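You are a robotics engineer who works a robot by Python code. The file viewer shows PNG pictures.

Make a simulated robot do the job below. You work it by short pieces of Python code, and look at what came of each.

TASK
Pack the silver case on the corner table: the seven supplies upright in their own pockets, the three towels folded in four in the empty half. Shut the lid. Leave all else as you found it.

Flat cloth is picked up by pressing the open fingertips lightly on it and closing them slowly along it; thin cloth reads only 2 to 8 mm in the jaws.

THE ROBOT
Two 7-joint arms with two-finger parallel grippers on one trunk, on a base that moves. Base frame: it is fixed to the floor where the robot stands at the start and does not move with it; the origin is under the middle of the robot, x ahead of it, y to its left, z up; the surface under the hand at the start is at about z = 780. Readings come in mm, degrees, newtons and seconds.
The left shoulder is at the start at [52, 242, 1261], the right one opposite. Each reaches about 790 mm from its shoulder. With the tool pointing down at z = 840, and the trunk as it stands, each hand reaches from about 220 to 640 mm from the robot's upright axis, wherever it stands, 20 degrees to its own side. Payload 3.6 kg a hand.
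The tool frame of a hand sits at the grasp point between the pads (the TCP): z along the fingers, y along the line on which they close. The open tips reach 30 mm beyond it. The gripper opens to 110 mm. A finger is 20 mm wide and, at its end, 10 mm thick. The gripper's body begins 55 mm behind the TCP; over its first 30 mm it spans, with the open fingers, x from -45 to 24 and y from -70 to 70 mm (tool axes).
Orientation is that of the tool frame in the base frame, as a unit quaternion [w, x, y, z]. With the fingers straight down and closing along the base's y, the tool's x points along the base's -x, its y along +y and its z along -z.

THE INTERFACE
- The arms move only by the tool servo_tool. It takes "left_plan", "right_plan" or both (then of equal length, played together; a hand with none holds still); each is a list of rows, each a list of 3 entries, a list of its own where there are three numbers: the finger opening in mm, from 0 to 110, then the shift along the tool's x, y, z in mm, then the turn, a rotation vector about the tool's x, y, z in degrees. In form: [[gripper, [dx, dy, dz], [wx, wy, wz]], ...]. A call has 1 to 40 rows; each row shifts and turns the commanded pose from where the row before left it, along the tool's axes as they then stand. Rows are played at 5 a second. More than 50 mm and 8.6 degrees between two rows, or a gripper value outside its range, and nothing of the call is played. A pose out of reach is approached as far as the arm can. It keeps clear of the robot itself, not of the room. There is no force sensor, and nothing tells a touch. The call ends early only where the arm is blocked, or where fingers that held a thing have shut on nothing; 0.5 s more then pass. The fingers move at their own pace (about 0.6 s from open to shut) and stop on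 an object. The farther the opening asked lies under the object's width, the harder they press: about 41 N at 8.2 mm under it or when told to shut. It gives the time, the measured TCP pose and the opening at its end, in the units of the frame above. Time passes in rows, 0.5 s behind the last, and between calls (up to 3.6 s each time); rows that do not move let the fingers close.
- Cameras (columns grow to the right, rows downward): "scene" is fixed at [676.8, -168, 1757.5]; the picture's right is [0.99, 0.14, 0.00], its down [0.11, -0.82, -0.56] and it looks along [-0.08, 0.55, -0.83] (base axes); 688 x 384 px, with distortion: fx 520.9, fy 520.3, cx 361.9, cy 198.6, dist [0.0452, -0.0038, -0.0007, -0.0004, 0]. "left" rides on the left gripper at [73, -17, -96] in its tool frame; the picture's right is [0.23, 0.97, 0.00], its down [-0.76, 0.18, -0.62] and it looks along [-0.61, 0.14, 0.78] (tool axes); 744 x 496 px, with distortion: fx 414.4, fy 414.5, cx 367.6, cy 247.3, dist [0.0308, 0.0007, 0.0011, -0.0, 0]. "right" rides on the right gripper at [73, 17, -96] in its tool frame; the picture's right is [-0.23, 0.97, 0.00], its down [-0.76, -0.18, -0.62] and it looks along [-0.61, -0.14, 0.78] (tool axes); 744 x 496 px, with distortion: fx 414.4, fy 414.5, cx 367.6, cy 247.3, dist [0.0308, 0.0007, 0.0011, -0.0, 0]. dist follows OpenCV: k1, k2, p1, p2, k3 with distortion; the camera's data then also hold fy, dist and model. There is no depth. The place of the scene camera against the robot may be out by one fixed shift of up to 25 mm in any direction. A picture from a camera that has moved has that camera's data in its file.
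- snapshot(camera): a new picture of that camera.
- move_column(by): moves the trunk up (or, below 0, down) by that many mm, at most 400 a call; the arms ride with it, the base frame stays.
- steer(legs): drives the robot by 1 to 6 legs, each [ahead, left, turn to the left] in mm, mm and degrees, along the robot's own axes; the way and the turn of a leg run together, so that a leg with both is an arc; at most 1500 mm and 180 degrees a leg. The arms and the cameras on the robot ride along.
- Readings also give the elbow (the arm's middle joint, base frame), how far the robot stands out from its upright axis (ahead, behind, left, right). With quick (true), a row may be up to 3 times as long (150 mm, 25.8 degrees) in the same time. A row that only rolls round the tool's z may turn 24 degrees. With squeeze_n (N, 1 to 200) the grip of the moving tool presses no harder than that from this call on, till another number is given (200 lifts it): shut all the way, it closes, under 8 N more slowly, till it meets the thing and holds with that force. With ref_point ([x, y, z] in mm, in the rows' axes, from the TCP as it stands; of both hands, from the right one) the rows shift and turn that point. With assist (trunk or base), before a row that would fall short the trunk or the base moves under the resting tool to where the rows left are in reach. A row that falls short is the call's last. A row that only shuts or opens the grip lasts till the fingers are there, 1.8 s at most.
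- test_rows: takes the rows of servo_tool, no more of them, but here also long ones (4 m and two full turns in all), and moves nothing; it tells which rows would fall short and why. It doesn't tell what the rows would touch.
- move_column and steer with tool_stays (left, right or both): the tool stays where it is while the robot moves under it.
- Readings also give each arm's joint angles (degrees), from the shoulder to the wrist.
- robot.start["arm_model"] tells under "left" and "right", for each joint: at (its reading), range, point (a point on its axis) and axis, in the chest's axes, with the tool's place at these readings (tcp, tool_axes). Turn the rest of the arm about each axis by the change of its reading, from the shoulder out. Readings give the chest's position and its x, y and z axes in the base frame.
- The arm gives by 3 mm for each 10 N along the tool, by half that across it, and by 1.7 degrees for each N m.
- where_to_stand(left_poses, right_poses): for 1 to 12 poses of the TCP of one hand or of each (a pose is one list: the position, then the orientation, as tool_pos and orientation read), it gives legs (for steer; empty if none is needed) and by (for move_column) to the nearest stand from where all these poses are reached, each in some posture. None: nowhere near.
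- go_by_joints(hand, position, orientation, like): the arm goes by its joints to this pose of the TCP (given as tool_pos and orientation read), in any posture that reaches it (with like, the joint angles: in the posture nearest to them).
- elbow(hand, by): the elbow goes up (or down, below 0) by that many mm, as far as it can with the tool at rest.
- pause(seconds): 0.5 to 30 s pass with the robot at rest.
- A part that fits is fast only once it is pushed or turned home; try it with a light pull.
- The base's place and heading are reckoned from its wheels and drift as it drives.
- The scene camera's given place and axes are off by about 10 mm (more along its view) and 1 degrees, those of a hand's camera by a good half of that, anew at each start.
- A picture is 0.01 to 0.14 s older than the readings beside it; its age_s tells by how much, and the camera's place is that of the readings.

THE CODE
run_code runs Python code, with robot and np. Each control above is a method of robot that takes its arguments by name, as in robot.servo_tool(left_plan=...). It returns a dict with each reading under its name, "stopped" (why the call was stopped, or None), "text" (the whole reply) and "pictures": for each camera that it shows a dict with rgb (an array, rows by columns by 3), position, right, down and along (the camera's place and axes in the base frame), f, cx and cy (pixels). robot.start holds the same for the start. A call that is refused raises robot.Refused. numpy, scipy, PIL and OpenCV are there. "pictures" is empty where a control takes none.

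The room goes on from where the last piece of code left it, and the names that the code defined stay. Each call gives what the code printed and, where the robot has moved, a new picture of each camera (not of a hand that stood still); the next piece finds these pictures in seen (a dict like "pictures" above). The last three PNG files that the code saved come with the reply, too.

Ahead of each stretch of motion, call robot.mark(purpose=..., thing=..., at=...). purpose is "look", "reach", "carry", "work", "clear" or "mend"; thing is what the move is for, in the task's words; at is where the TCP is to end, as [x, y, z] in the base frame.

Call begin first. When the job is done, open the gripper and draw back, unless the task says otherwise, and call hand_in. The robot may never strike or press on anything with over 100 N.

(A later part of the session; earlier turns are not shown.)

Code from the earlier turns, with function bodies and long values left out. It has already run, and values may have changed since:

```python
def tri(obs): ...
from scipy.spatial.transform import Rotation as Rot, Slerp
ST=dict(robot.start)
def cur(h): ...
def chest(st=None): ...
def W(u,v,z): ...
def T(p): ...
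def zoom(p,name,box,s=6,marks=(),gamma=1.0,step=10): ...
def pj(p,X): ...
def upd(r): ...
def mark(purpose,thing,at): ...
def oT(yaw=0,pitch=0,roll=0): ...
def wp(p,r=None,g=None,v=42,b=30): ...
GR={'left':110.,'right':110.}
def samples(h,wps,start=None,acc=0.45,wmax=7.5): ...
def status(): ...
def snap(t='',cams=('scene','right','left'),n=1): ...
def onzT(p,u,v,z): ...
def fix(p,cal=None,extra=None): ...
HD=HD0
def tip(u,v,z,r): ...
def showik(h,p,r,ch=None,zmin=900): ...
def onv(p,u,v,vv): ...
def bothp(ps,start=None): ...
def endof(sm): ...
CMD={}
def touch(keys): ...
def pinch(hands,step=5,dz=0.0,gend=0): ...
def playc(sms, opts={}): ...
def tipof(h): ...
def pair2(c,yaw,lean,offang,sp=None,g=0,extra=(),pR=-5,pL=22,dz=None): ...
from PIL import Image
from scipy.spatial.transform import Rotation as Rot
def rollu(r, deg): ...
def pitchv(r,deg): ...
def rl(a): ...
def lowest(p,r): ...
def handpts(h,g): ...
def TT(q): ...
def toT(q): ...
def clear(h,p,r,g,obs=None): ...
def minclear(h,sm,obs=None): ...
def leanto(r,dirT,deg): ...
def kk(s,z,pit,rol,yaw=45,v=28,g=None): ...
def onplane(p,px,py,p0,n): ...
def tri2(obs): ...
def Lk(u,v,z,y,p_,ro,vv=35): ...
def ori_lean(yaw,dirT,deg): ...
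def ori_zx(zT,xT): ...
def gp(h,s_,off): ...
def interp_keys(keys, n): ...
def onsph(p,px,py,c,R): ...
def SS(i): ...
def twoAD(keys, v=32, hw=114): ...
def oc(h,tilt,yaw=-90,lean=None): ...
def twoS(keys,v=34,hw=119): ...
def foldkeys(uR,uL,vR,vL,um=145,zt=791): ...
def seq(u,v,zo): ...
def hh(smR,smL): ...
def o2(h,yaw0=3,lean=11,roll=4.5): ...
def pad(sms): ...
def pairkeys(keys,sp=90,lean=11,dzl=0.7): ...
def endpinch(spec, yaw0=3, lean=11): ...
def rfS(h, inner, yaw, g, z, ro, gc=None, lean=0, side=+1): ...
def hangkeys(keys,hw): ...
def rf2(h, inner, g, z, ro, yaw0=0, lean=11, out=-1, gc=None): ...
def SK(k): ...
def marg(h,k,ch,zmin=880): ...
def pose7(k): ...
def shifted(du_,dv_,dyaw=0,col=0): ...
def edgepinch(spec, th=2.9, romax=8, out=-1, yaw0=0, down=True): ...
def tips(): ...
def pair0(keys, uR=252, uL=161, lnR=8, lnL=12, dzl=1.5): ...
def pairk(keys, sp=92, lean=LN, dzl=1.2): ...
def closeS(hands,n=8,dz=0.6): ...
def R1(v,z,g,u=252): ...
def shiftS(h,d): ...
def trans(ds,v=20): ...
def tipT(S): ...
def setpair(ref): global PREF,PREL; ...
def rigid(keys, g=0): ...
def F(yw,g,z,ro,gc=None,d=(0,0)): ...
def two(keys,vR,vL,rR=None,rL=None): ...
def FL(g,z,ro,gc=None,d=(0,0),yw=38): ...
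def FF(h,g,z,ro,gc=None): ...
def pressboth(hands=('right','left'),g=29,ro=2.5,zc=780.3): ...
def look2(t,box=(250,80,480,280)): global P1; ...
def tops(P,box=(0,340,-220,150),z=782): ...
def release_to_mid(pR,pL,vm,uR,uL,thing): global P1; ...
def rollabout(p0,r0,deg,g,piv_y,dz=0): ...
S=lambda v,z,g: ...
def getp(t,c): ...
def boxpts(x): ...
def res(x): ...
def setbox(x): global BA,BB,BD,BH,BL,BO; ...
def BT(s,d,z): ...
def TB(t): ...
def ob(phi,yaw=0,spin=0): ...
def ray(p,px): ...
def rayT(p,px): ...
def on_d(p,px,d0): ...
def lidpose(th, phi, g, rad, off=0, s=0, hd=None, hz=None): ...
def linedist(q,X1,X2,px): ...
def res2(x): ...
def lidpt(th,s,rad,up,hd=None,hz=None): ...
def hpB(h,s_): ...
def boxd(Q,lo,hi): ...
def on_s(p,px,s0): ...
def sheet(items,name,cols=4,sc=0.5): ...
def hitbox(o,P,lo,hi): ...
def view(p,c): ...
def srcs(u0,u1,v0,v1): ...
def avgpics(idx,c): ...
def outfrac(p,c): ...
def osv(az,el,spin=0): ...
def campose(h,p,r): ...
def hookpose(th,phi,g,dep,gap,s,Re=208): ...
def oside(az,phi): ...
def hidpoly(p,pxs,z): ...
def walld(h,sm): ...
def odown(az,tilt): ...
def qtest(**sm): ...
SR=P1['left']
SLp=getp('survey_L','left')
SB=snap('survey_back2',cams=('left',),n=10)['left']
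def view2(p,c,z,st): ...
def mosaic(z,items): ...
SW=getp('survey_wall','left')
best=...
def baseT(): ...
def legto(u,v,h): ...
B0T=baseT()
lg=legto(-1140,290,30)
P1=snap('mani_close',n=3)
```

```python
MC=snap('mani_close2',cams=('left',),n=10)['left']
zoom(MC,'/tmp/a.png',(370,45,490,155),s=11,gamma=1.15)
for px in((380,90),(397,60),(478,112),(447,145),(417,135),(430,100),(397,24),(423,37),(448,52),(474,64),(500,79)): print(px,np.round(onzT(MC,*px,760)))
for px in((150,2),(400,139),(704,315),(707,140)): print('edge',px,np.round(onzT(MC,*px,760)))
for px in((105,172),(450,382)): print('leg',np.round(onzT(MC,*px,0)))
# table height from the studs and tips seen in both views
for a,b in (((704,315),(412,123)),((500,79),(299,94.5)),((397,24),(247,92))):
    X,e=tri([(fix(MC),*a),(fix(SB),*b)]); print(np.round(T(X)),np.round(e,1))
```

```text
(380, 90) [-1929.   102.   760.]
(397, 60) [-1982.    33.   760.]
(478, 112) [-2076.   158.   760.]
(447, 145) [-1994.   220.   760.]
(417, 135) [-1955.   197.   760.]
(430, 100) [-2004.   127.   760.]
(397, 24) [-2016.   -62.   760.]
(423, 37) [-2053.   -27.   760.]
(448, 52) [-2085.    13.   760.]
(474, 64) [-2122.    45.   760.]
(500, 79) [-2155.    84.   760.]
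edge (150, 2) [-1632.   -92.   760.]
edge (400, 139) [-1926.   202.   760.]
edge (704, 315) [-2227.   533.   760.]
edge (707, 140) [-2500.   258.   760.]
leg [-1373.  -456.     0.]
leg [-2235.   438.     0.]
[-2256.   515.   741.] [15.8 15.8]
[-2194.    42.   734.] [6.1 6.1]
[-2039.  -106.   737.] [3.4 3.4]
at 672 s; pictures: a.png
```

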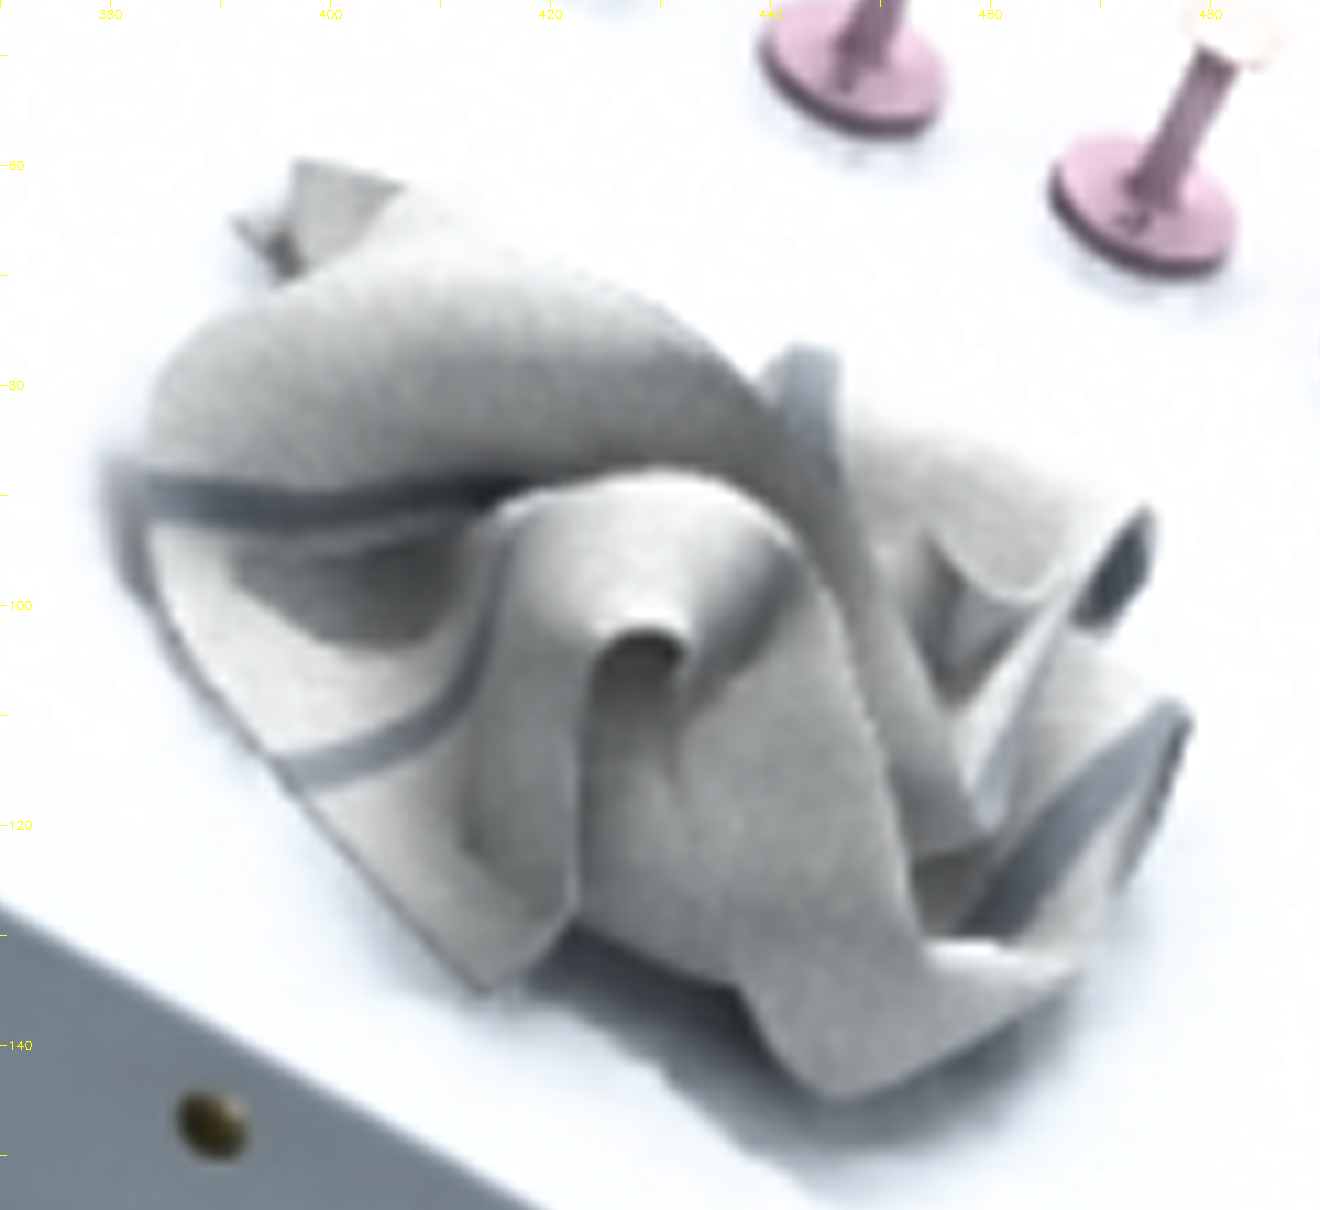

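```python
# the cells that took the blue towel by a corner, hung and laid it
def relT(a,l):
    b=baseT(); c,s=np.cos(np.radians(b[2])),np.sin(np.radians(b[2])); return b[0]+c*a-s*l,b[1]+s*a+c*l
hb=baseT()[2]
for px in((397,116),(414,135),(383,95),(422,128)): print(px,np.round(onzT(MC,*px,746)))
rF=oT(hb-62,0,0); pF=tip(*relT(440,330),920,rF)
cands={}
for name,ks in dict(
  a=[((-330,760,1080),osv(hb+150,-25)),((100,800,1020),osv(hb+100,-55))],
  b=[((-300,700,950),osv(hb+170,-55)),((130,700,920),osv(hb+130,-85))],
  c=[((-330,800,1150),osv(hb+145,-5)),((200,800,1100),oside(hb+70,30))],
  d=[((-250,620,850),osv(hb+180,-70)),((150,600,830),osv(hb+130,-88))]).items():
    smL=samples('left',[wp(tip(*relT(*p_[:2]),p_[2],r_),r_,10,v=45,b=200) for p_,r_ in ks]+[wp(pF,rF,29,v=45)],start=CMD['left'])
    ok,t=qtest(left=smL[:40]); print(name,len(smL),'OK' if ok else t[:300]); cands[name]=smL
rR_=oT(hb-268,0,0); pR_=tip(*relT(470,-250),950,rR_)
smR=samples('right',[wp(pR_,rR_,29,v=30)],start=CMD['right']); print(qtest(right=smR),len(smR))
showik('left',pF,rF)
```

```text
(397, 116) [-1947.   143.   746.]
(414, 135) [-1960.   183.   746.]
(383, 95) [-1939.    97.   746.]
(422, 128) [-1978.   170.   746.]
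a 33 left hand would fall short: row 31, 32, 33 (row 31: joint 2, 6 at its end (1 is at the shoulder); short by 45.0 mm and 3.0 degrees; another posture of the arm reaches the last pose; with assist the robot looks for a place from which the rows are in reach)
b 30 OK
c 37 left hand would fall short: row 35, 36, 37 (row 35: joint 2, 6 at its end (1 is at the shoulder); short by 43.0 mm and 6.0 degrees; another posture of the arm reaches the last pose; with assist the robot looks for a place from which the rows are in reach)
d 28 OK
(True, 'every row is in reach') 13
left [-885.  814.  950.] d 350
   J2<90 J6+ phi 70 110 best 90 [ 118.   71.  -96.  120. -121.  115.  129.] 43 elbow [-1163.   889.  1119.]
   J2<90 J6- phi 70 110 best 90 [ 118.   71.  -96.  120.  135. -115.   25.] 29 elbow [-1163.   889.  1119.]
   J2>90 J6+ phi 40 90 best 70 [ -24.  117.   37.  120. -100.   91.  136.] 30 elbow [-1162.   871.  1201.]
   J2>90 J6- phi 40 90 best 70 [-24. 117.  37. 120. 133. -91.  10.] 30 elbow [-1162.   871.  1201.]
at 672 s; pictures: scene
```

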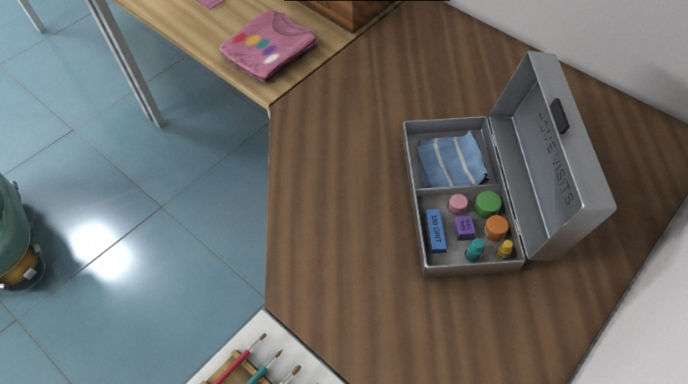

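```python
def fkq(h,q,ch=None):
    m=robot.start['arm_model'][h]; cp,cR=ch or chest(); Rm=Rot.identity(); t=np.zeros(3); pts=[]
    for j in range(7):
        ax=Rm.apply(m['axis'][j]); pt=Rm.apply(m['point'][j])+t; pts.append(pt)
        Rj=Rot.from_rotvec(ax/np.linalg.norm(ax)*np.radians(q[j]-m['at'][j])); Rm=Rj*Rm; t=Rj.apply(t-pt)+pt
    p=Rm.apply(m['tcp'])+t; r=Rm*Rot.from_matrix(np.array(m['tool_axes']).T)
    return cp+cR@p,Rot.from_matrix(cR)*r,[cp+cR@x for x in pts]
q0=np.array(ST['left_joint angles']); p_,r_,_=fkq('left',q0); print(p_-cur('left')[0],np.degrees((r_.inv()*cur('left')[1]).magnitude()))
def Trel(t):
    b=baseT(); c,s=np.cos(np.radians(b[2])),np.sin(np.radians(b[2])); d=np.array(t[:2])-b[:2]; return np.array([c*d[0]+s*d[1],-s*d[0]+c*d[1],t[2]])
rF=oT(hb-62,0,0); pF=tip(*relT(500,330),900,rF); showik('left',pF,rF)
q1=np.array([113,60,-95,108,125,-112,35.])
for t in np.linspace(0,1,11):
    p_,r_,pts=fkq('left',q0*(1-t)+q1*t); print(round(t,1),np.round(Trel(T(p_))),np.round(Trel(T(pts[3]))),np.round(Trel(T(pts[5]))))
```

```text
[-0.3 -0.7  0.2] 0.13215640236988319
left [-832.  842.  930.] d 406
   J2<90 J6+ phi 60 110 best 90 [ 110.   63.  -92.  107. -124.  113.  124.] 40 elbow [-1117.   890.  1107.]
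   J2<90 J6- phi 60 120 best 90 [ 110.   63.  -92.  107.  130. -113.   18.] 34 elbow [-1117.   890.  1107.]
   J2>90 J6+ phi 40 80 best 70 [ -41.  122.   50.  107. -102.   91.  132.] 25 elbow [-1112.   877.  1183.]
   J2>90 J6- phi 40 80 best 70 [-41. 122.  50. 107. 132. -91.   5.] 25 elbow [-1112.   877.  1183.]
0.0 [-420.  454. 1060.] [   2.  536. 1088.] [-283.  568. 1125.]
0.1 [-394.  510. 1145.] [  28.  544. 1098.] [-234.  586. 1214.]
0.2 [-342.  584. 1243.] [  56.  549. 1108.] [-160.  600. 1294.]
0.3 [-244.  661. 1347.] [  86.  552. 1116.] [ -64.  602. 1358.]
0.4 [ -90.  717. 1438.] [ 117.  552. 1122.] [  46.  590. 1400.]
0.5 [ 111.  729. 1488.] [ 149.  549. 1126.] [ 162.  561. 1415.]
0.6 [ 324.  687. 1470.] [ 181.  542. 1128.] [ 272.  517. 1402.]
0.7 [ 500.  598. 1377.] [ 211.  533. 1128.] [ 367.  463. 1361.]
0.8 [ 596.  487. 1229.] [ 238.  522. 1125.] [ 439.  404. 1297.]
0.9 [ 595.  386. 1067.] [ 263.  509. 1122.] [ 483.  348. 1216.]
1.0 [515. 318. 938.] [ 284.  496. 1117.] [ 499.  302. 1127.]
at 672 s; pictures: none, as the robot has not moved
```

```python
q1=np.array([110,63,-92,107,130,-113,18.]); qm=(q0+q1)/2
pm,rm,_=fkq('left',qm)
def quat(r): x,y,z,w=r.as_quat(); return [float(w),float(x),float(y),float(z)]
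mark('reach','third towel',W(-1960,183,790))
try:
    upd(robot.go_by_joints(hand='left',position=pm.tolist(),orientation=quat(rm),like=qm.tolist())); print(ST['left_joint angles'])
    upd(robot.go_by_joints(hand='left',position=pF.tolist(),orientation=quat(rF),like=q1.tolist())); print(ST['left_joint angles'])
    for h in('left','right'): CMD[h]=(*cur(h),GR[h])
    smR=samples('right',[wp(pR_,rR_,29,v=42)],start=CMD['right'])
    smL=samples('left',[wp(pF,rF,29,v=42)],start=CMD['left']); smL=[(pF,rF,29.)]*len(smR)
    playc({'right':smR,'left':smL})
except robot.Refused as e: print('refused',e)
status()
```

```text
[108.6, 81.1, -4.3, 91.4, 0.1, -83.7, -46.6]
[107.6, 63.1, -89.9, 106.6, 130.0, -113.8, 18.8]
right 11 rows; err [ 0.5  0.1 -1. ] 0.39 open 29.2
left 11 rows; err [-0.2  0.1  0.3] 0.43 open 28.9
right [-586.8  315.3  979. ] yaw/pitch/roll [120.1   0.3  -0.1] open 29.2 q [ 119.   56.  -94.  115. -117.  115.  109.] elb [-629.   28. 1143.]
left [-831.9  842.1  930.3] yaw/pitch/roll [-33.8  -0.1  -0.1] open 28.9 q [ 108.   63.  -90.  107.  130. -114.   19.] elb [-1117.   891.  1105.]
chest [-1043.    355.8  1097.7] t 681.1
at 681 s; pictures: scene, right, left
```

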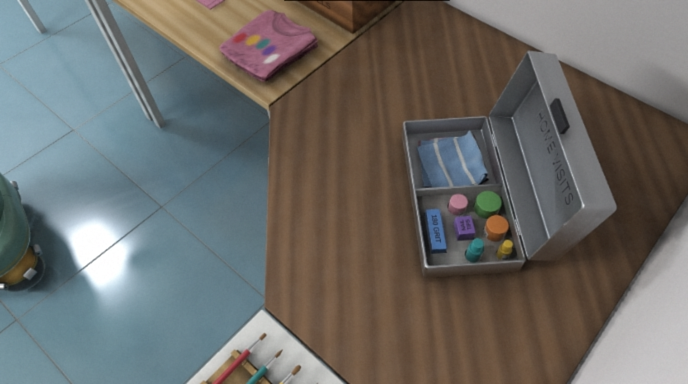

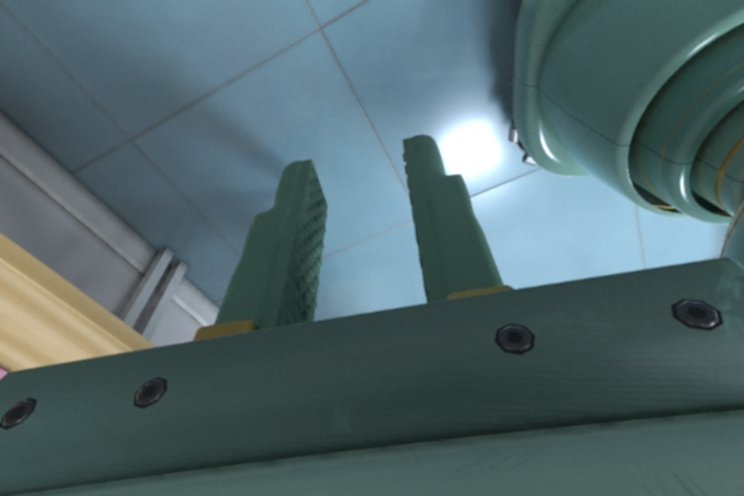

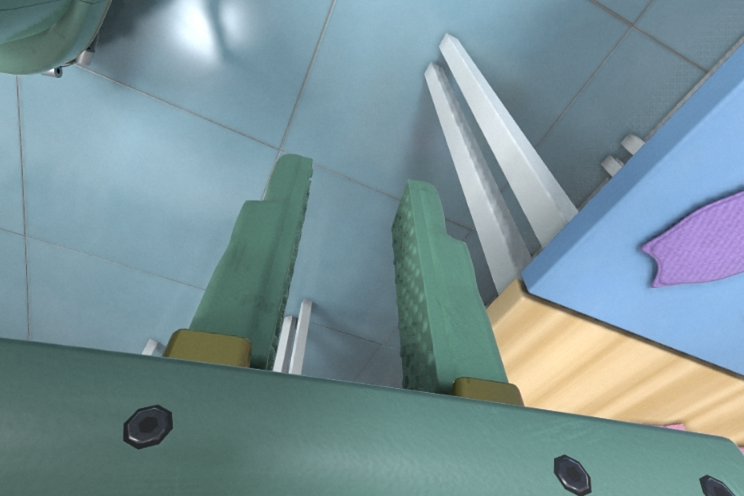

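```python
lg=legto(-1466,516,185); print(lg)
mark('reach','third towel',W(-1960,183,790))
r=upd(robot.steer(legs=[lg])); print(baseT())
for h in('left','right'): CMD[h]=(*cur(h),GR[h])
status(); P1=snap('mani_front',cams=('left','right'),n=4)
```

```text
[404.6050456977698, 386.2172317373649, 157.1561665942287]
[-1464.3   517.9  -179.4]
right [-1937.9   764.3   979.8] yaw/pitch/roll [-87.    0.2  -0. ] open 29.2 q [ 119.   56.  -94.  115. -117.  115.  109.] elb [-1770.   999.  1144.]
left [-1960.7   183.6   930.3] yaw/pitch/roll [119.   -0.1  -0. ] open 28.9 q [ 108.   63.  -90.  107.  130. -114.   19.] elb [-1729.    10.  1105.]
chest [-1550.8   520.2  1097.8] t 687.9
at 688 s; pictures: scene, right, left
```

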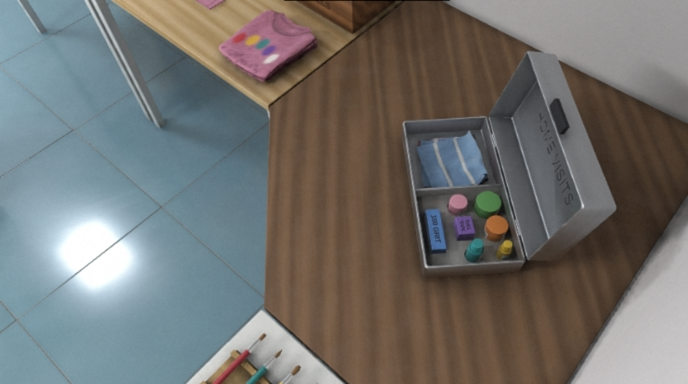

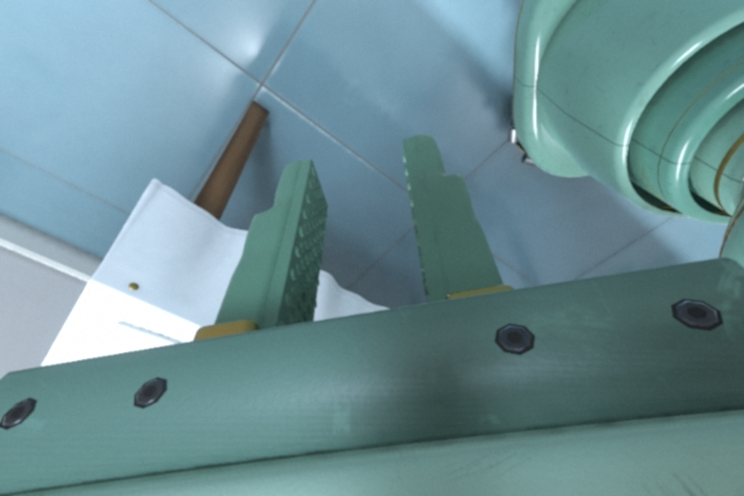

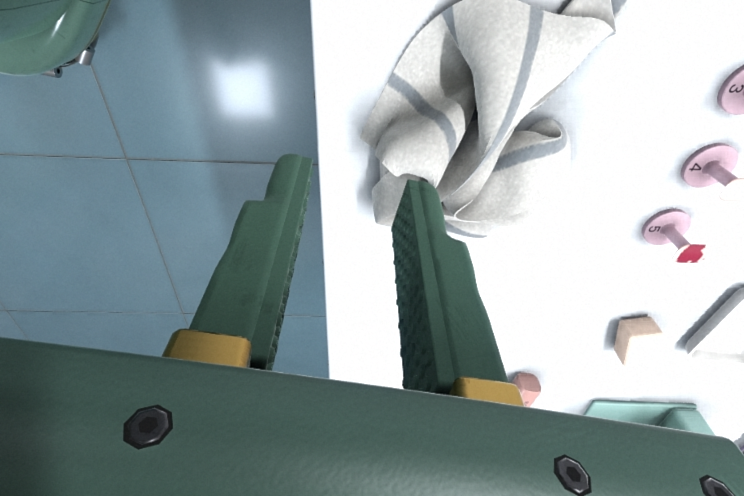

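```python
MF=P1['left']
zoom(MF,'/tmp/a.png',(330,0,640,260),s=4.6,gamma=1.3,step=20)
for px in((361,137),(391,75),(375,150),(374,222),(311,0),(328,375),(667,226),(711,165)): print(px,np.round(onzT(MF,*px,745),1))
# table height from the spacing of the five stands seen in both close views
for z in(730,745,760):
    a=np.linalg.norm(onzT(MF,667,226,z)-onzT(MF,711,165,z)); b=np.linalg.norm(onzT(MC,397,24,z)-onzT(MC,500,79,z))/4; print(z,round(a,1),round(b,1))
print(np.round(T(np.array(fix(MF)['position']))))
```

```text
(361, 137) [-1991.4   219.3   745. ]
(391, 75) [-1978.3   176.1   745. ]
(375, 150) [-2005.1   219.9   745. ]
(374, 222) [-2046.3   265.5   745. ]
(311, 0) [-1916.5   177.8   745. ]
(328, 375) [-2146.5   448.1   745. ]
(667, 226) [-2220.2   112.6   745. ]
(711, 165) [-2190.     68.8   745. ]
730 56.1 54.4
745 53.2 52.5
760 50.2 50.6
[-1917.   130.  1019.]
at 688 s; pictures: a.png
```

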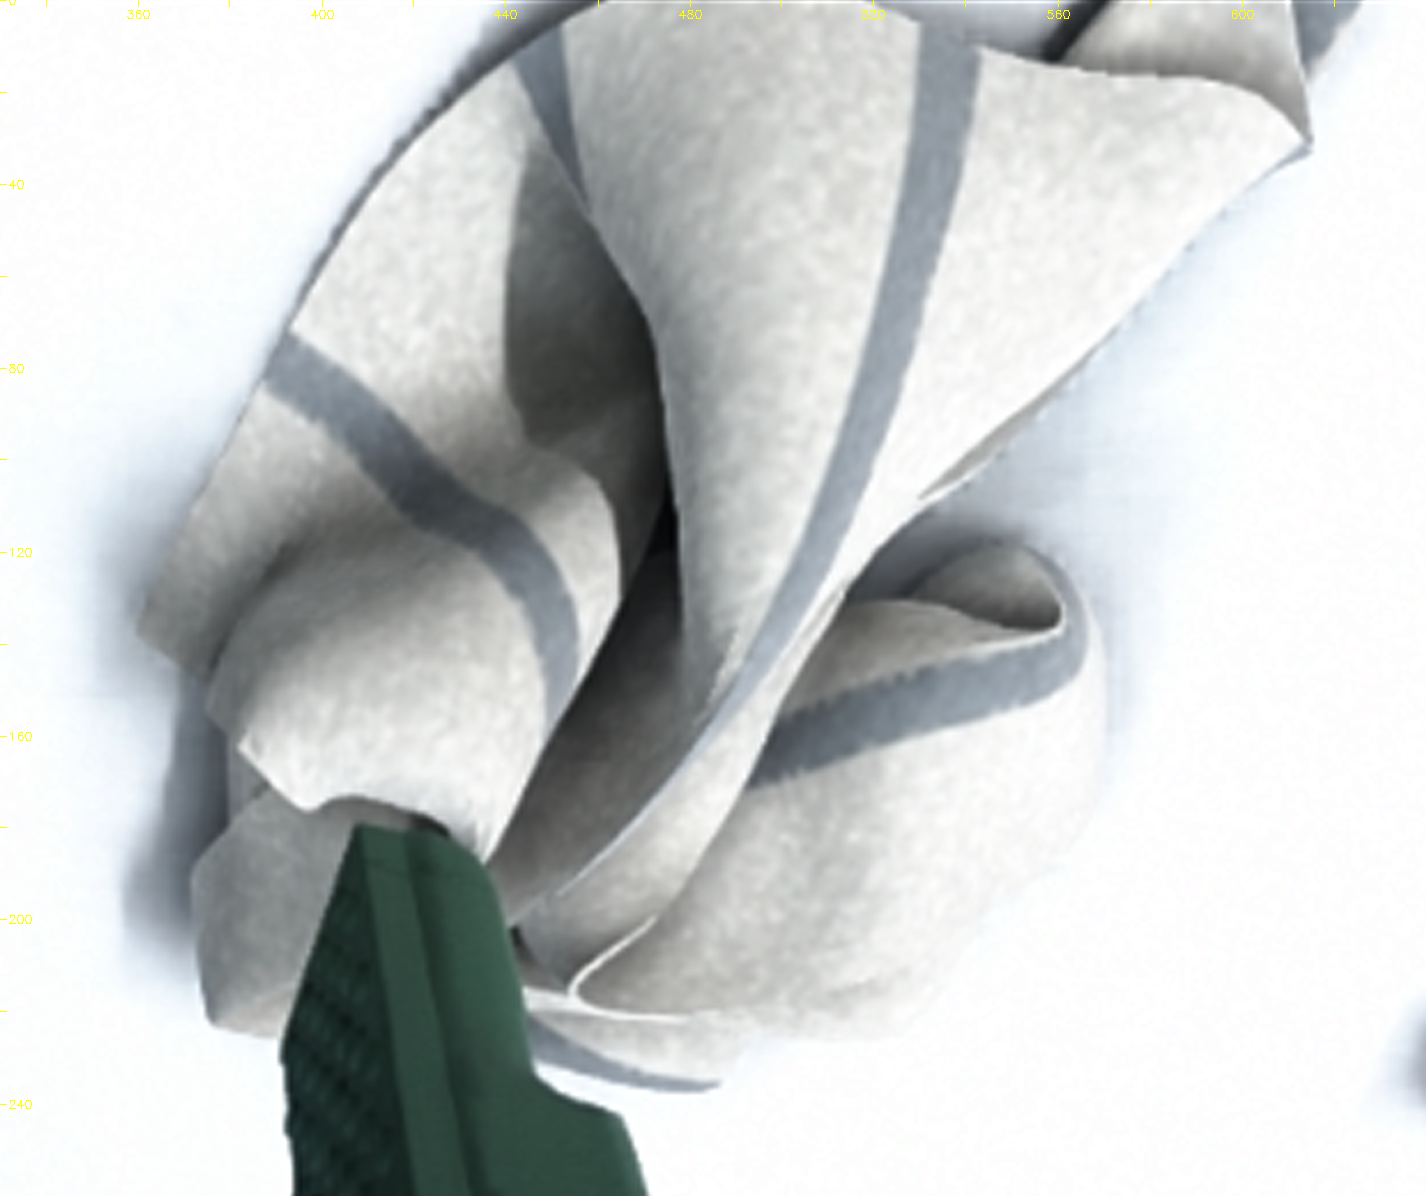

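```python
rr=oT(107,0,0); p=tip(-1984,197,828,rr)
smL=samples('left',[wp(p,rr,29,v=22)],start=CMD['left']); print(qtest(left=smL))
playc({'left':smL}); tips(); P1=snap('mani_pre',cams=('left',),n=4); MP=P1['left']
zoom(MP,'/tmp/a.png',(270,0,620,260),s=4.2,gamma=1.3,step=20);
```

```text
(True, 'every row is in reach')
left 5 rows; err [-0.2  0.4  0. ] 0.3 open 28.9
{'right': ([-1937.8, 764.2, 949.8], 29.2), 'left': ([-1984.2, 197.3, 828.0], 28.9)}
at 689 s; pictures: scene, left, a.png
```

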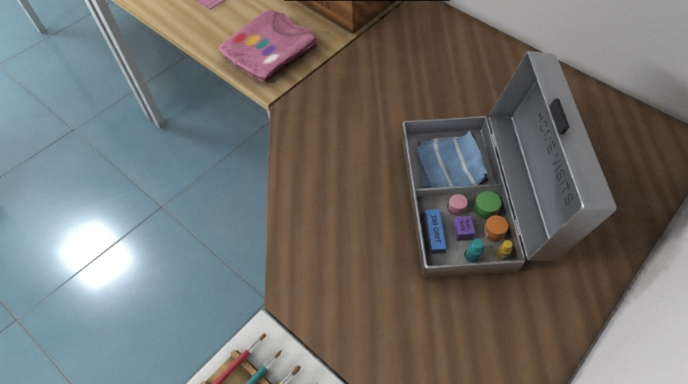

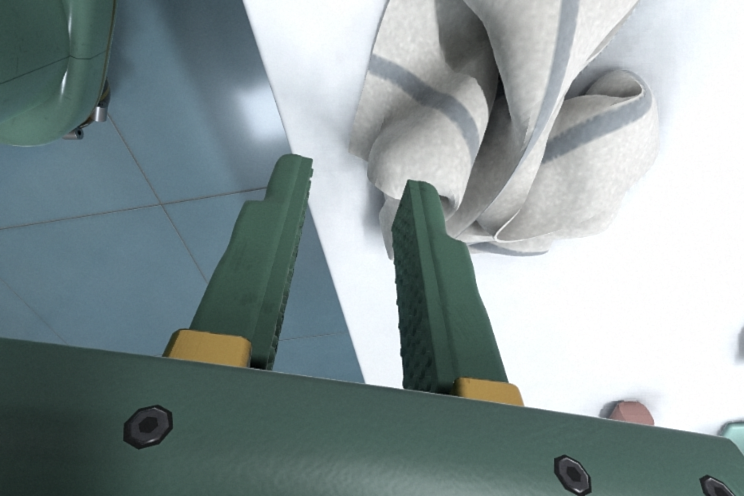

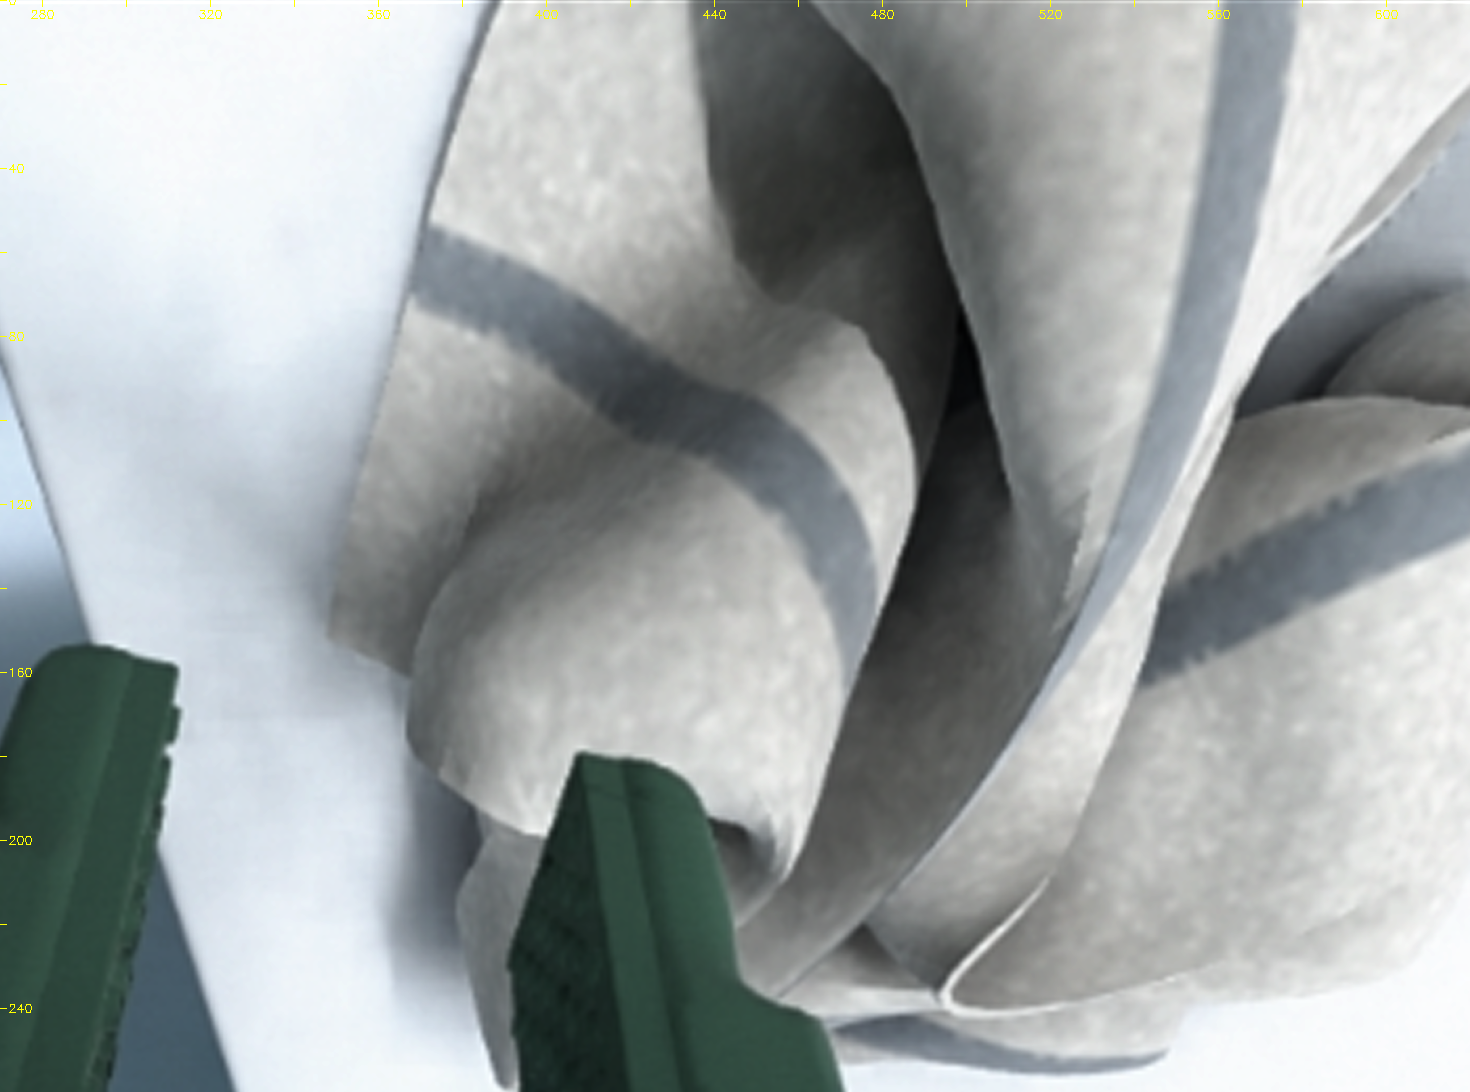

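```python
prs=dict(corner=((360,137.5),(348,151.5)),s1a=((393,72),(372.5,54)),s1b=((386.5,83.5),(367.5,71)),domeedge=((383,162),(374,183)),archtop=((398,176),(399,199)),loop=((455,215.5),(495,237)),tipS=((486,235.5),(548,250.5)))
for k,(a,b) in prs.items():
    X,e=tri([(fix(MF),*a),(fix(MP),*b)]); print(k,np.round(T(X),1),np.round(e,1))
# table edge as a line in both views
def planeof(p,a,b):
    o,d1=rayT(p,a); _,d2=rayT(p,b); n=np.cross(d1,d2); return o,n/np.linalg.norm(n)
o1,n1=planeof(MF,(311,0),(328,375)); o2,n2=planeof(MP,(243,0),(365,380))
dl=np.cross(n1,n2); print('edge dir',dl/np.linalg.norm(dl),np.degrees(np.arccos(abs(n1@n2))))
X=np.linalg.solve(np.array([n1,n2,[0,1,0]]),[n1@o1,n2@o2,220]); print('edge pt',X)
for px in((243,0),(290,150),(365,380)): print(np.round(onzT(MP,*px,755)))
```

```text
corner [-1989.1   217.6   753.5] [0.4 0.4]
s1a [-1977.8   174.2   746.1] [0.4 0.4]
s1b [-1979.6   181.7   745.9] [0.2 0.2]
domeedge [-1995.2   203.4   802.4] [0.2 0.2]
archtop [-2005.8   202.3   807.1] [0.1 0.1]
loop [-2052.    198.8   804.7] [0.1 0.1]
tipS [-2093.6   201.2   784.7] [0.6 0.6]
edge dir [ 0.6 -0.8  0.1] 8.951026403675748
edge pt [-1952.8   220.    747.5]
[-1923.   182.   755.]
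[-1964.   231.   755.]
[-2092.   378.   755.]
at 689 s; pictures: none, as the robot has not moved
```

```python
rr=oT(112,0,0); p=tip(-2008,88,868,rr)
smL=samples('left',[wp(tip(-1988,170,862,rr),rr,29,v=26,b=25),wp(p,rr,29,v=26)],start=CMD['left']); print(qtest(left=smL))
mark('reach','third towel',p)
playc({'left':smL}); tips(); P1=snap('mani_B',cams=('left',),n=4); MB=P1['left']
zoom(MB,'/tmp/a.png',(200,0,560,330),s=3.8,gamma=1.3,step=20);
```

```text
(True, 'every row is in reach')
left 7 rows; err [ 0.   0.1 -0.1] 0.12 open 28.9
{'right': ([-1937.8, 764.2, 949.8], 29.2), 'left': ([-2007.9, 88.2, 867.9], 28.9)}
at 691 s; pictures: scene, left, a.png
```

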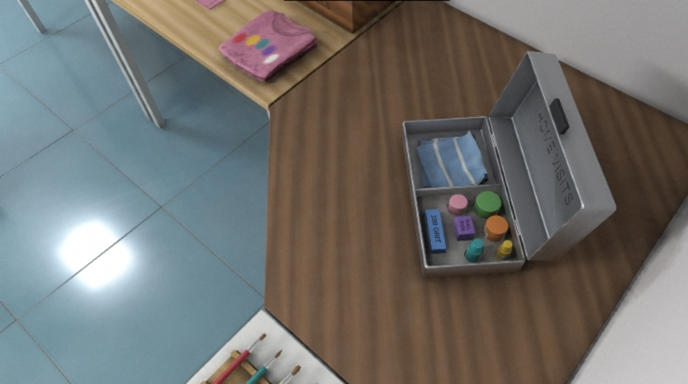

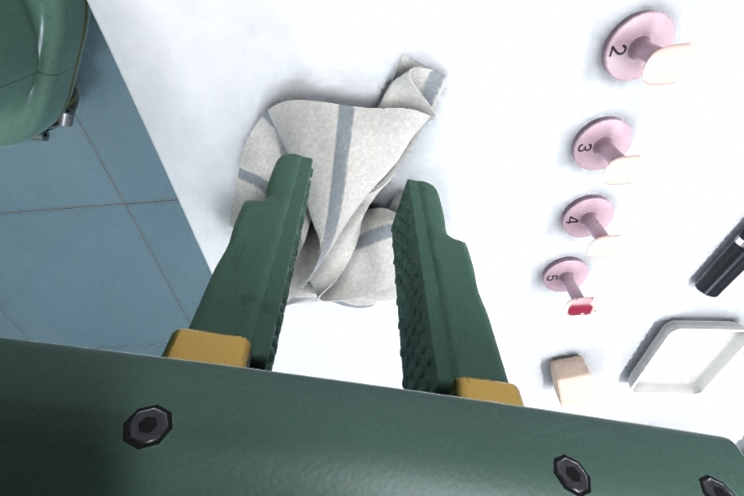

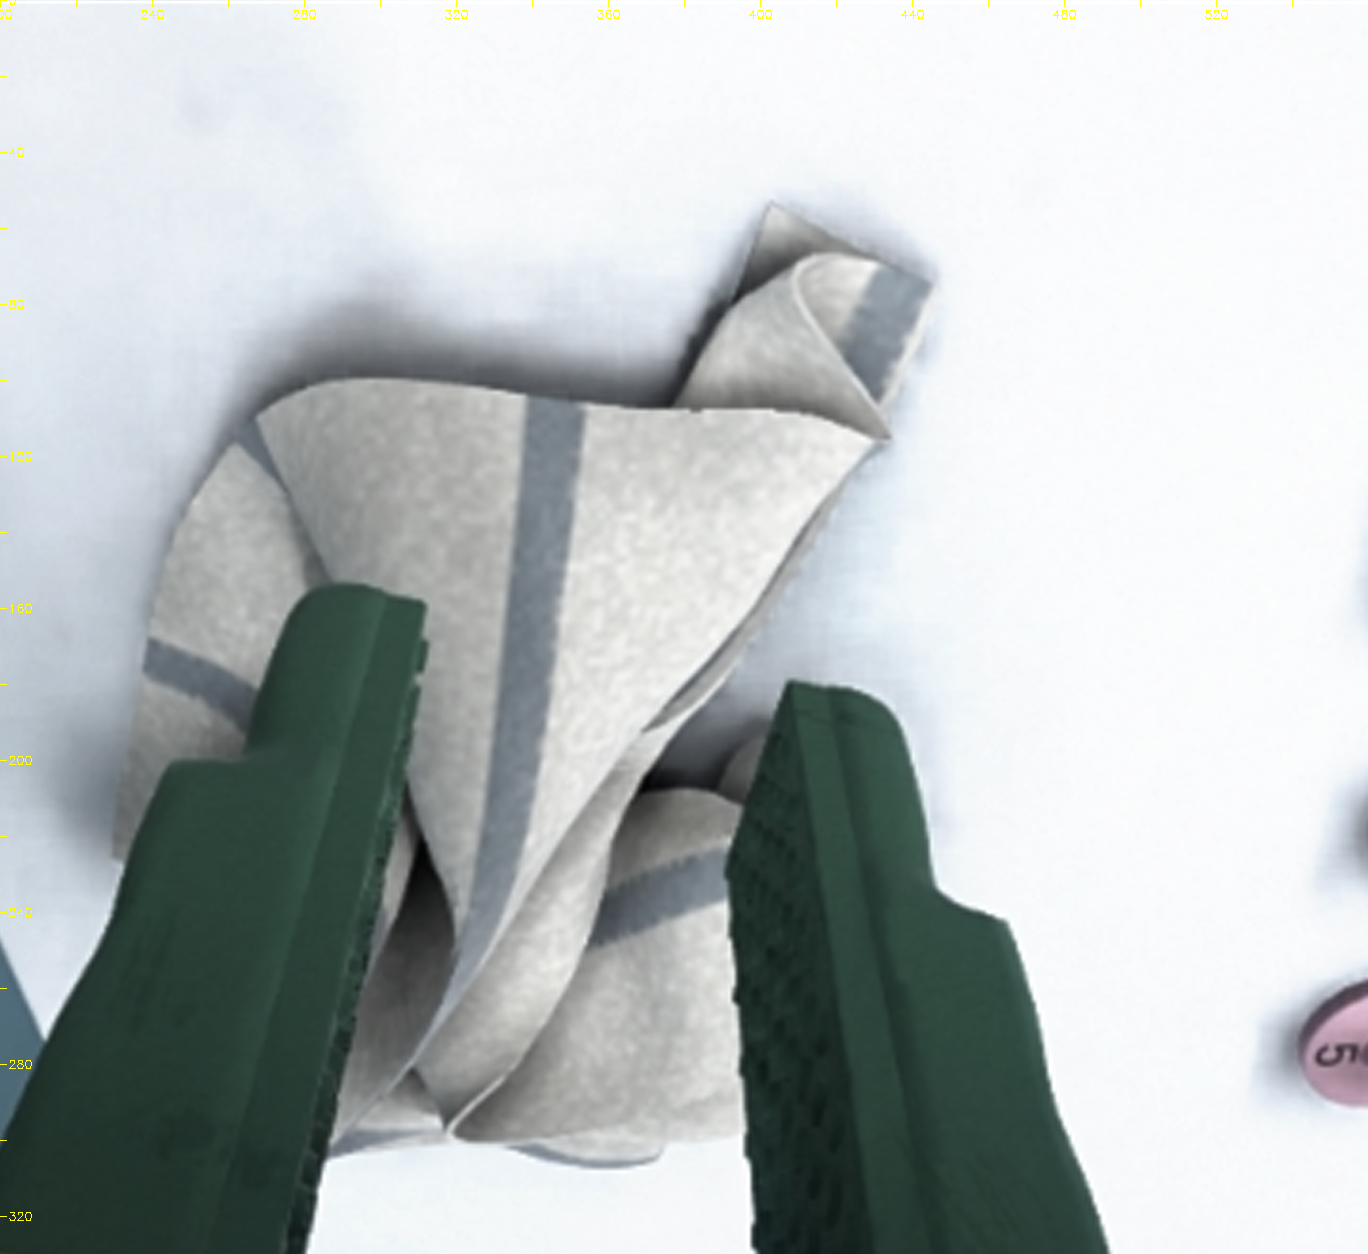

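```python
def legto(u,v,h):
    b=baseT(); dth=(h-b[2]+180)%360-180; a=np.radians(b[2]+dth/2); d=np.array([u-b[0],v-b[1]]); k=np.sinc(np.radians(dth)/2/np.pi)
    return [float((d[0]*np.cos(a)+d[1]*np.sin(a))/k),float((-d[0]*np.sin(a)+d[1]*np.cos(a))/k),float(dth)]
for px in((403,53),(446,75),(378,105),(433,115),(411,70)): print(px,np.round(onzT(MB,*px,746)))
X,e=tri([(fix(MF),615,32),(fix(MB),434,115)]); print('fold tip',np.round(T(X),1),e)
lg=legto(-1505,335,202); print(lg)
mark('reach','third towel',W(-1985,180,790))
r=upd(robot.steer(legs=[lg],tool_stays='left')); print(baseT())
for h in('left','right'): CMD[h]=(*cur(h),GR[h])
status(); tips(); P1=snap('mani_stand',cams=('left','right'),n=3)
```

```text
(403, 53) [-2018.    64.   746.]
(446, 75) [-2045.    59.   746.]
(378, 105) [-2024.    94.   746.]
(433, 115) [-2054.    80.   746.]
(411, 70) [-2027.    68.   746.]
fold tip [-2047.4    75.8   767.2] [0.5561476713181789, 0.5561476713184184]
[76.1855337114707, 172.47569094189882, 21.456166594228762]
[-1505.5   340.8  -158.5]
right [-2034.8   401.2   979.8] yaw/pitch/roll [-66.3   0.2  -0.2] open 29.2 q [ 119.   56.  -94.  115. -117.  115.  109.] elb [-1962.   680.  1143.]
left [-2012.3    98.1   898.3] yaw/pitch/roll [111.4  -0.1  -0.2] open 28.9 q [ 103.   14.  -90.   80.  125. -110.   11.] elb [-1785.   -81.  1090.]
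chest [-1586.7   310.5  1097.1] t 695.5
{'right': ([-2034.8, 401.0, 949.8], 29.2), 'left': ([-2012.2, 98.0, 868.3], 28.9)}
at 695 s; pictures: scene, right, left
```

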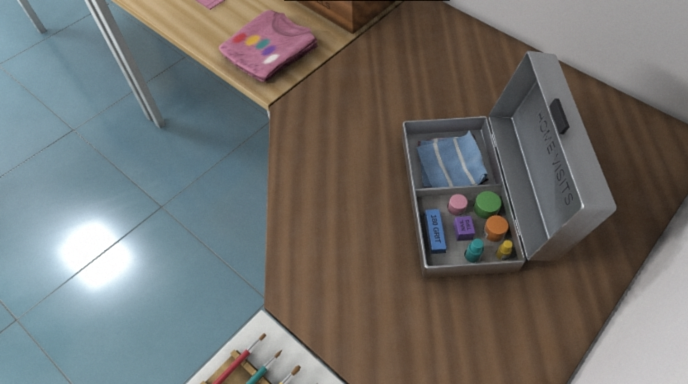

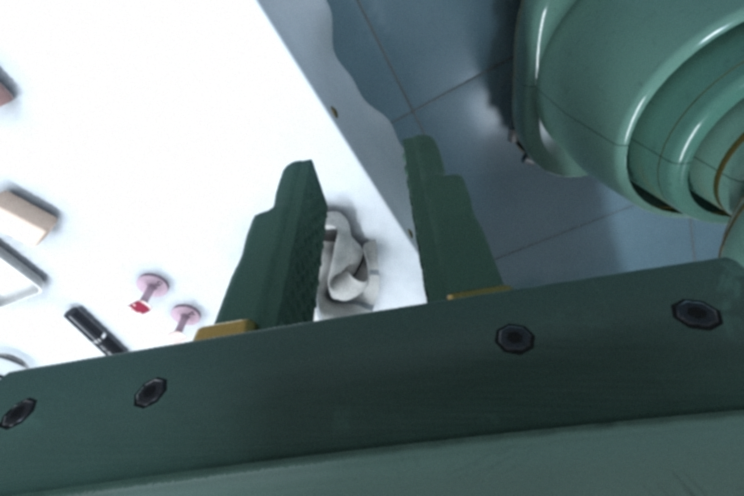

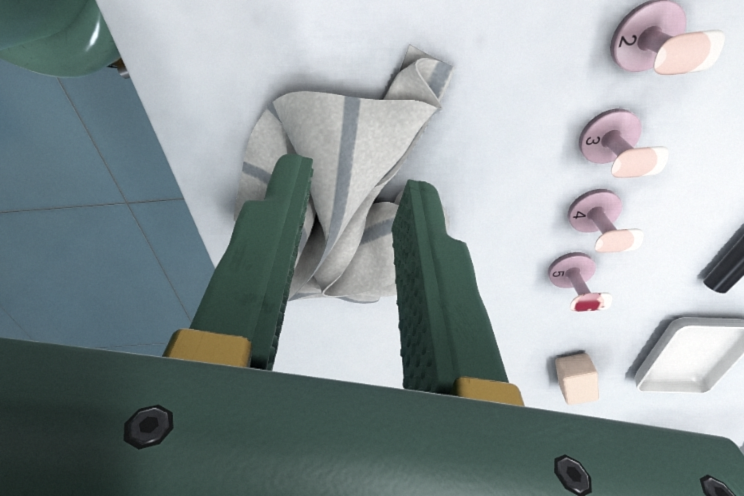

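```python
MB2=P1['left']
for px in((409,45),(454,66),(383,98),(441,107),(417,62)): print(px,np.round(onzT(MB2,*px,746)))
rr=oT(172,0,0); p=tip(-2040,76,815,rr)
smL=samples('left',[wp(p,rr,29,v=22)],start=CMD['left']); print(qtest(left=smL),min(hh([CMD['right']],smL)))
mark('reach','third towel',p)
playc({'left':smL}); tips(); P1=snap('mani_B3',cams=('left',),n=4); MB3=P1['left']
a=zoom(MB3,None,(270,20,470,220),s=4,gamma=1.3,step=10); b=zoom(MB2,None,(365,25,475,135),s=800/110,gamma=1.3,step=10)
Image.fromarray(np.hstack([a,b[:800]])).save('/tmp/a.png')
```

```text
(409, 45) [-2023.    69.   746.]
(454, 66) [-2050.    63.   746.]
(383, 98) [-2028.    99.   746.]
(441, 107) [-2058.    84.   746.]
(417, 62) [-2032.    73.   746.]
(True, 'every row is in reach') 181
left 11 rows; err [-0.4  0.  -0.3] 0.2 open 28.9
{'right': ([-2035.0, 400.7, 949.7], 29.2), 'left': ([-2040.4, 76.0, 814.7], 28.9)}
at 698 s; pictures: scene, left, a.png
```

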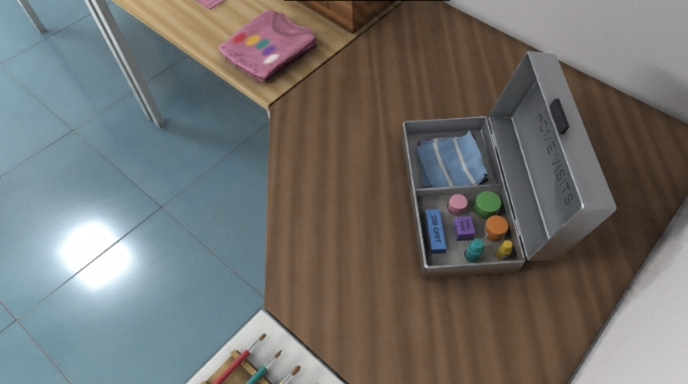

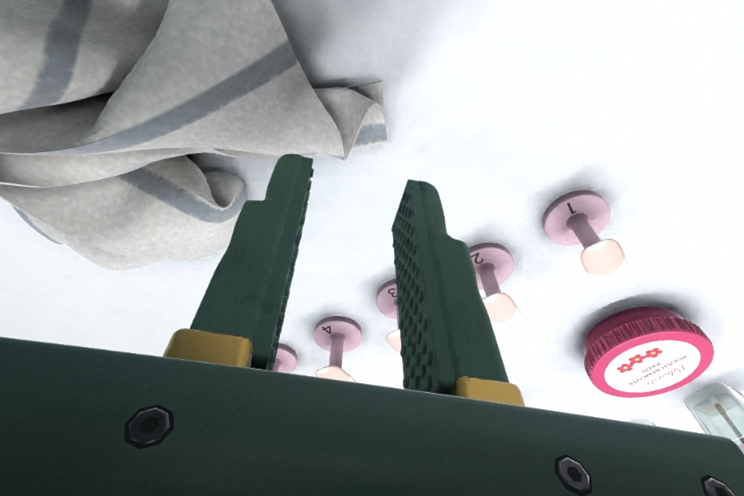

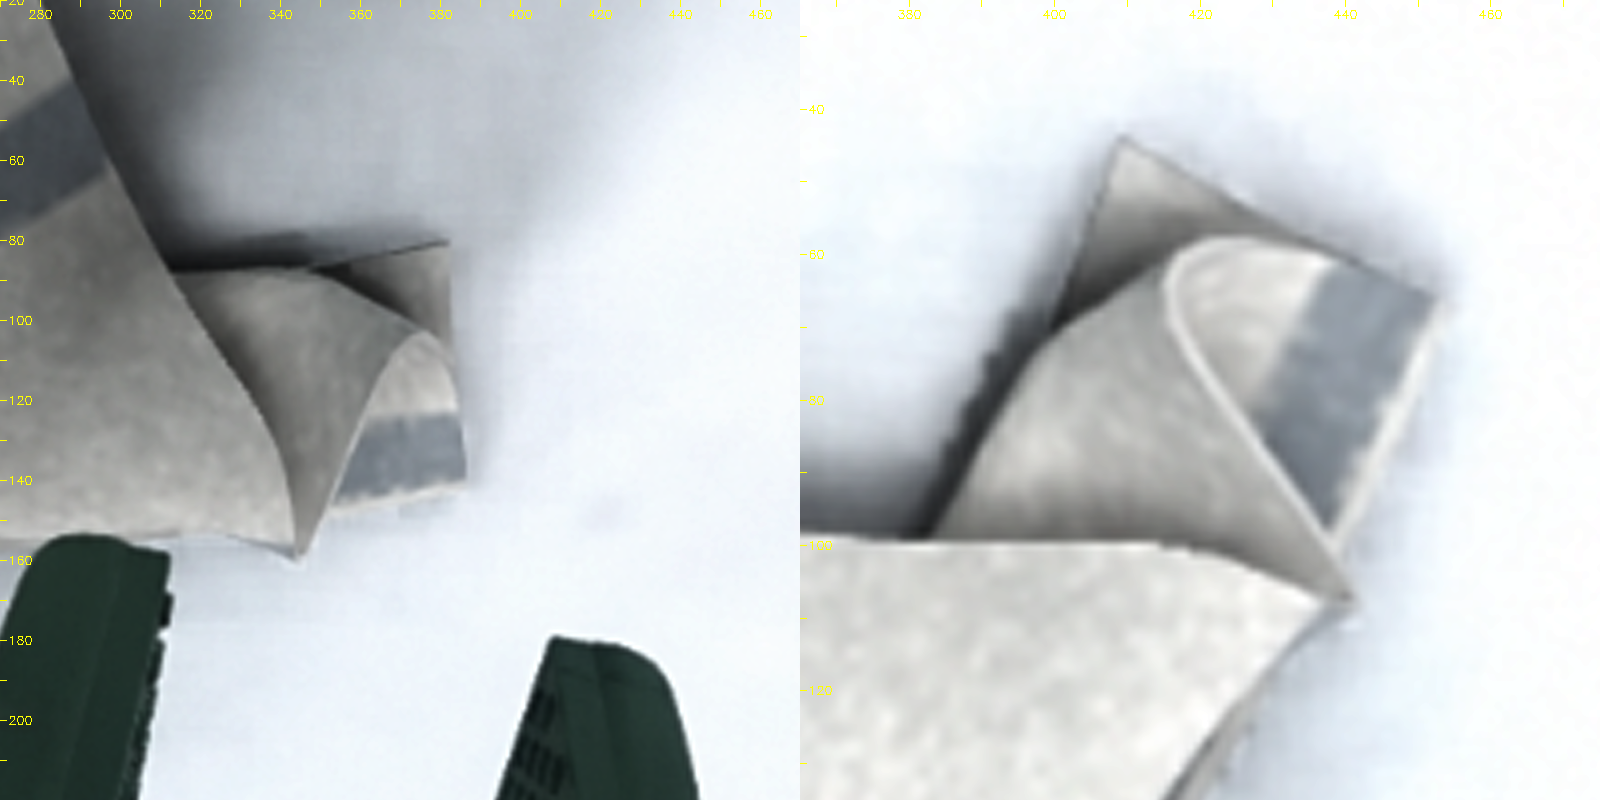

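```python
prs=dict(B=((409,43.5),(382,80.5)),fold=((454,66),(386.5,141)),apex=((415,64),(375,103.5)),tip=((441,107),(345,159)),s5=((438,61.5),(384.5,122.5)))
PB={}
for k,(a,b) in prs.items():
    X,e=tri([(fix(MB2),*a),(fix(MB3),*b)]); PB[k]=T(X); print(k,np.round(T(X),1),np.round(e,1))
print('BC edge',np.round(onzT(MB3,348,86.5,PB['B'][2]),1),np.round(onzT(MB2,400,70,PB['B'][2]),1))
p_,r_=cur('left'); q=fix(MB3)
print('tip corners in picture',np.round(pj(q,[p_+r_.apply([10,-14.45,30]),p_+r_.apply([10,14.45,30])]),1))
for n_,px in (('1',(577,218)),('2',(484,265)),('3',(398,298))): print(n_,np.round(onzT(MB3,*px,747)))
```

```text
B [-2022.2    67.8   751. ] [0.8 0.8]
fold [-2048.4    62.8   752.2] [0.8 0.8]
apex [-2026.4    70.9   769.2] [0.3 0.3]
tip [-2052.7    80.9   765.1] [0.9 0.9]
s5 [-2038.6    65.2   756.1] [0.4 0.4]
BC edge [-2026.8    82.4   751. ] [-2025.5    80.4   751. ]
tip corners in picture [[318.5 154.8]
 [408.4 173.9]]
1 [-2085.   -44.   747.]
2 [-2123.    -4.   747.]
3 [-2154.    43.   747.]
at 698 s; pictures: none, as the robot has not moved
```

```python
rl=oT(115,0,0); pl=tip(-2018,45,850,rl)
rr=oT(-73,0,0); pr=tip(-1989,190,832,rr)
smL=samples('left',[wp(pl,rl,29,v=25)],start=CMD['left'])
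smR=samples('right',[wp(tip(-1992,240,870,rr),rr,29,v=34,b=30),wp(pr,rr,29,v=20)],start=CMD['right'])
sm=pad({'right':smR,'left':smL}); ok,t=qtest(**sm); print(ok,t[:200],hh(sm['right'],sm['left']))
if ok and min(hh(sm['right'],sm['left']))>25:
    mark('reach','third towel',pr); playc(sm); status(); P1=snap('mani_P',cams=('left','right'),n=3)
    zoom(P1['right'],'/tmp/a.png',(180,0,520,300),s=4,gamma=1.1,step=20)
```

```text
True every row is in reach [187, 158, 127, 99, 75, 56, 49, 45, 37, 31]
right 10 rows; err [ 0.  -0.4 -0.7] 0.25 open 29.2
left 10 rows; err [-0.3 -0.2  0.1] 0.27 open 28.9
right [-1989.    189.6   861.3] yaw/pitch/roll [-72.9  -0.1   0.2] open 29.2 q [ 100.   18.  -93.   94. -126.  104.  138.] elb [-2001.   477.  1073.]
left [-2018.3    44.8   880.1] yaw/pitch/roll [115.1   0.   -0.3] open 28.9 q [ 101.   20.  -89.   78.  122. -108.    7.] elb [-1770.  -105.  1077.]
chest [-1586.9   310.2  1097. ] t 700.4
at 700 s; pictures: scene, right, left, a.png
```

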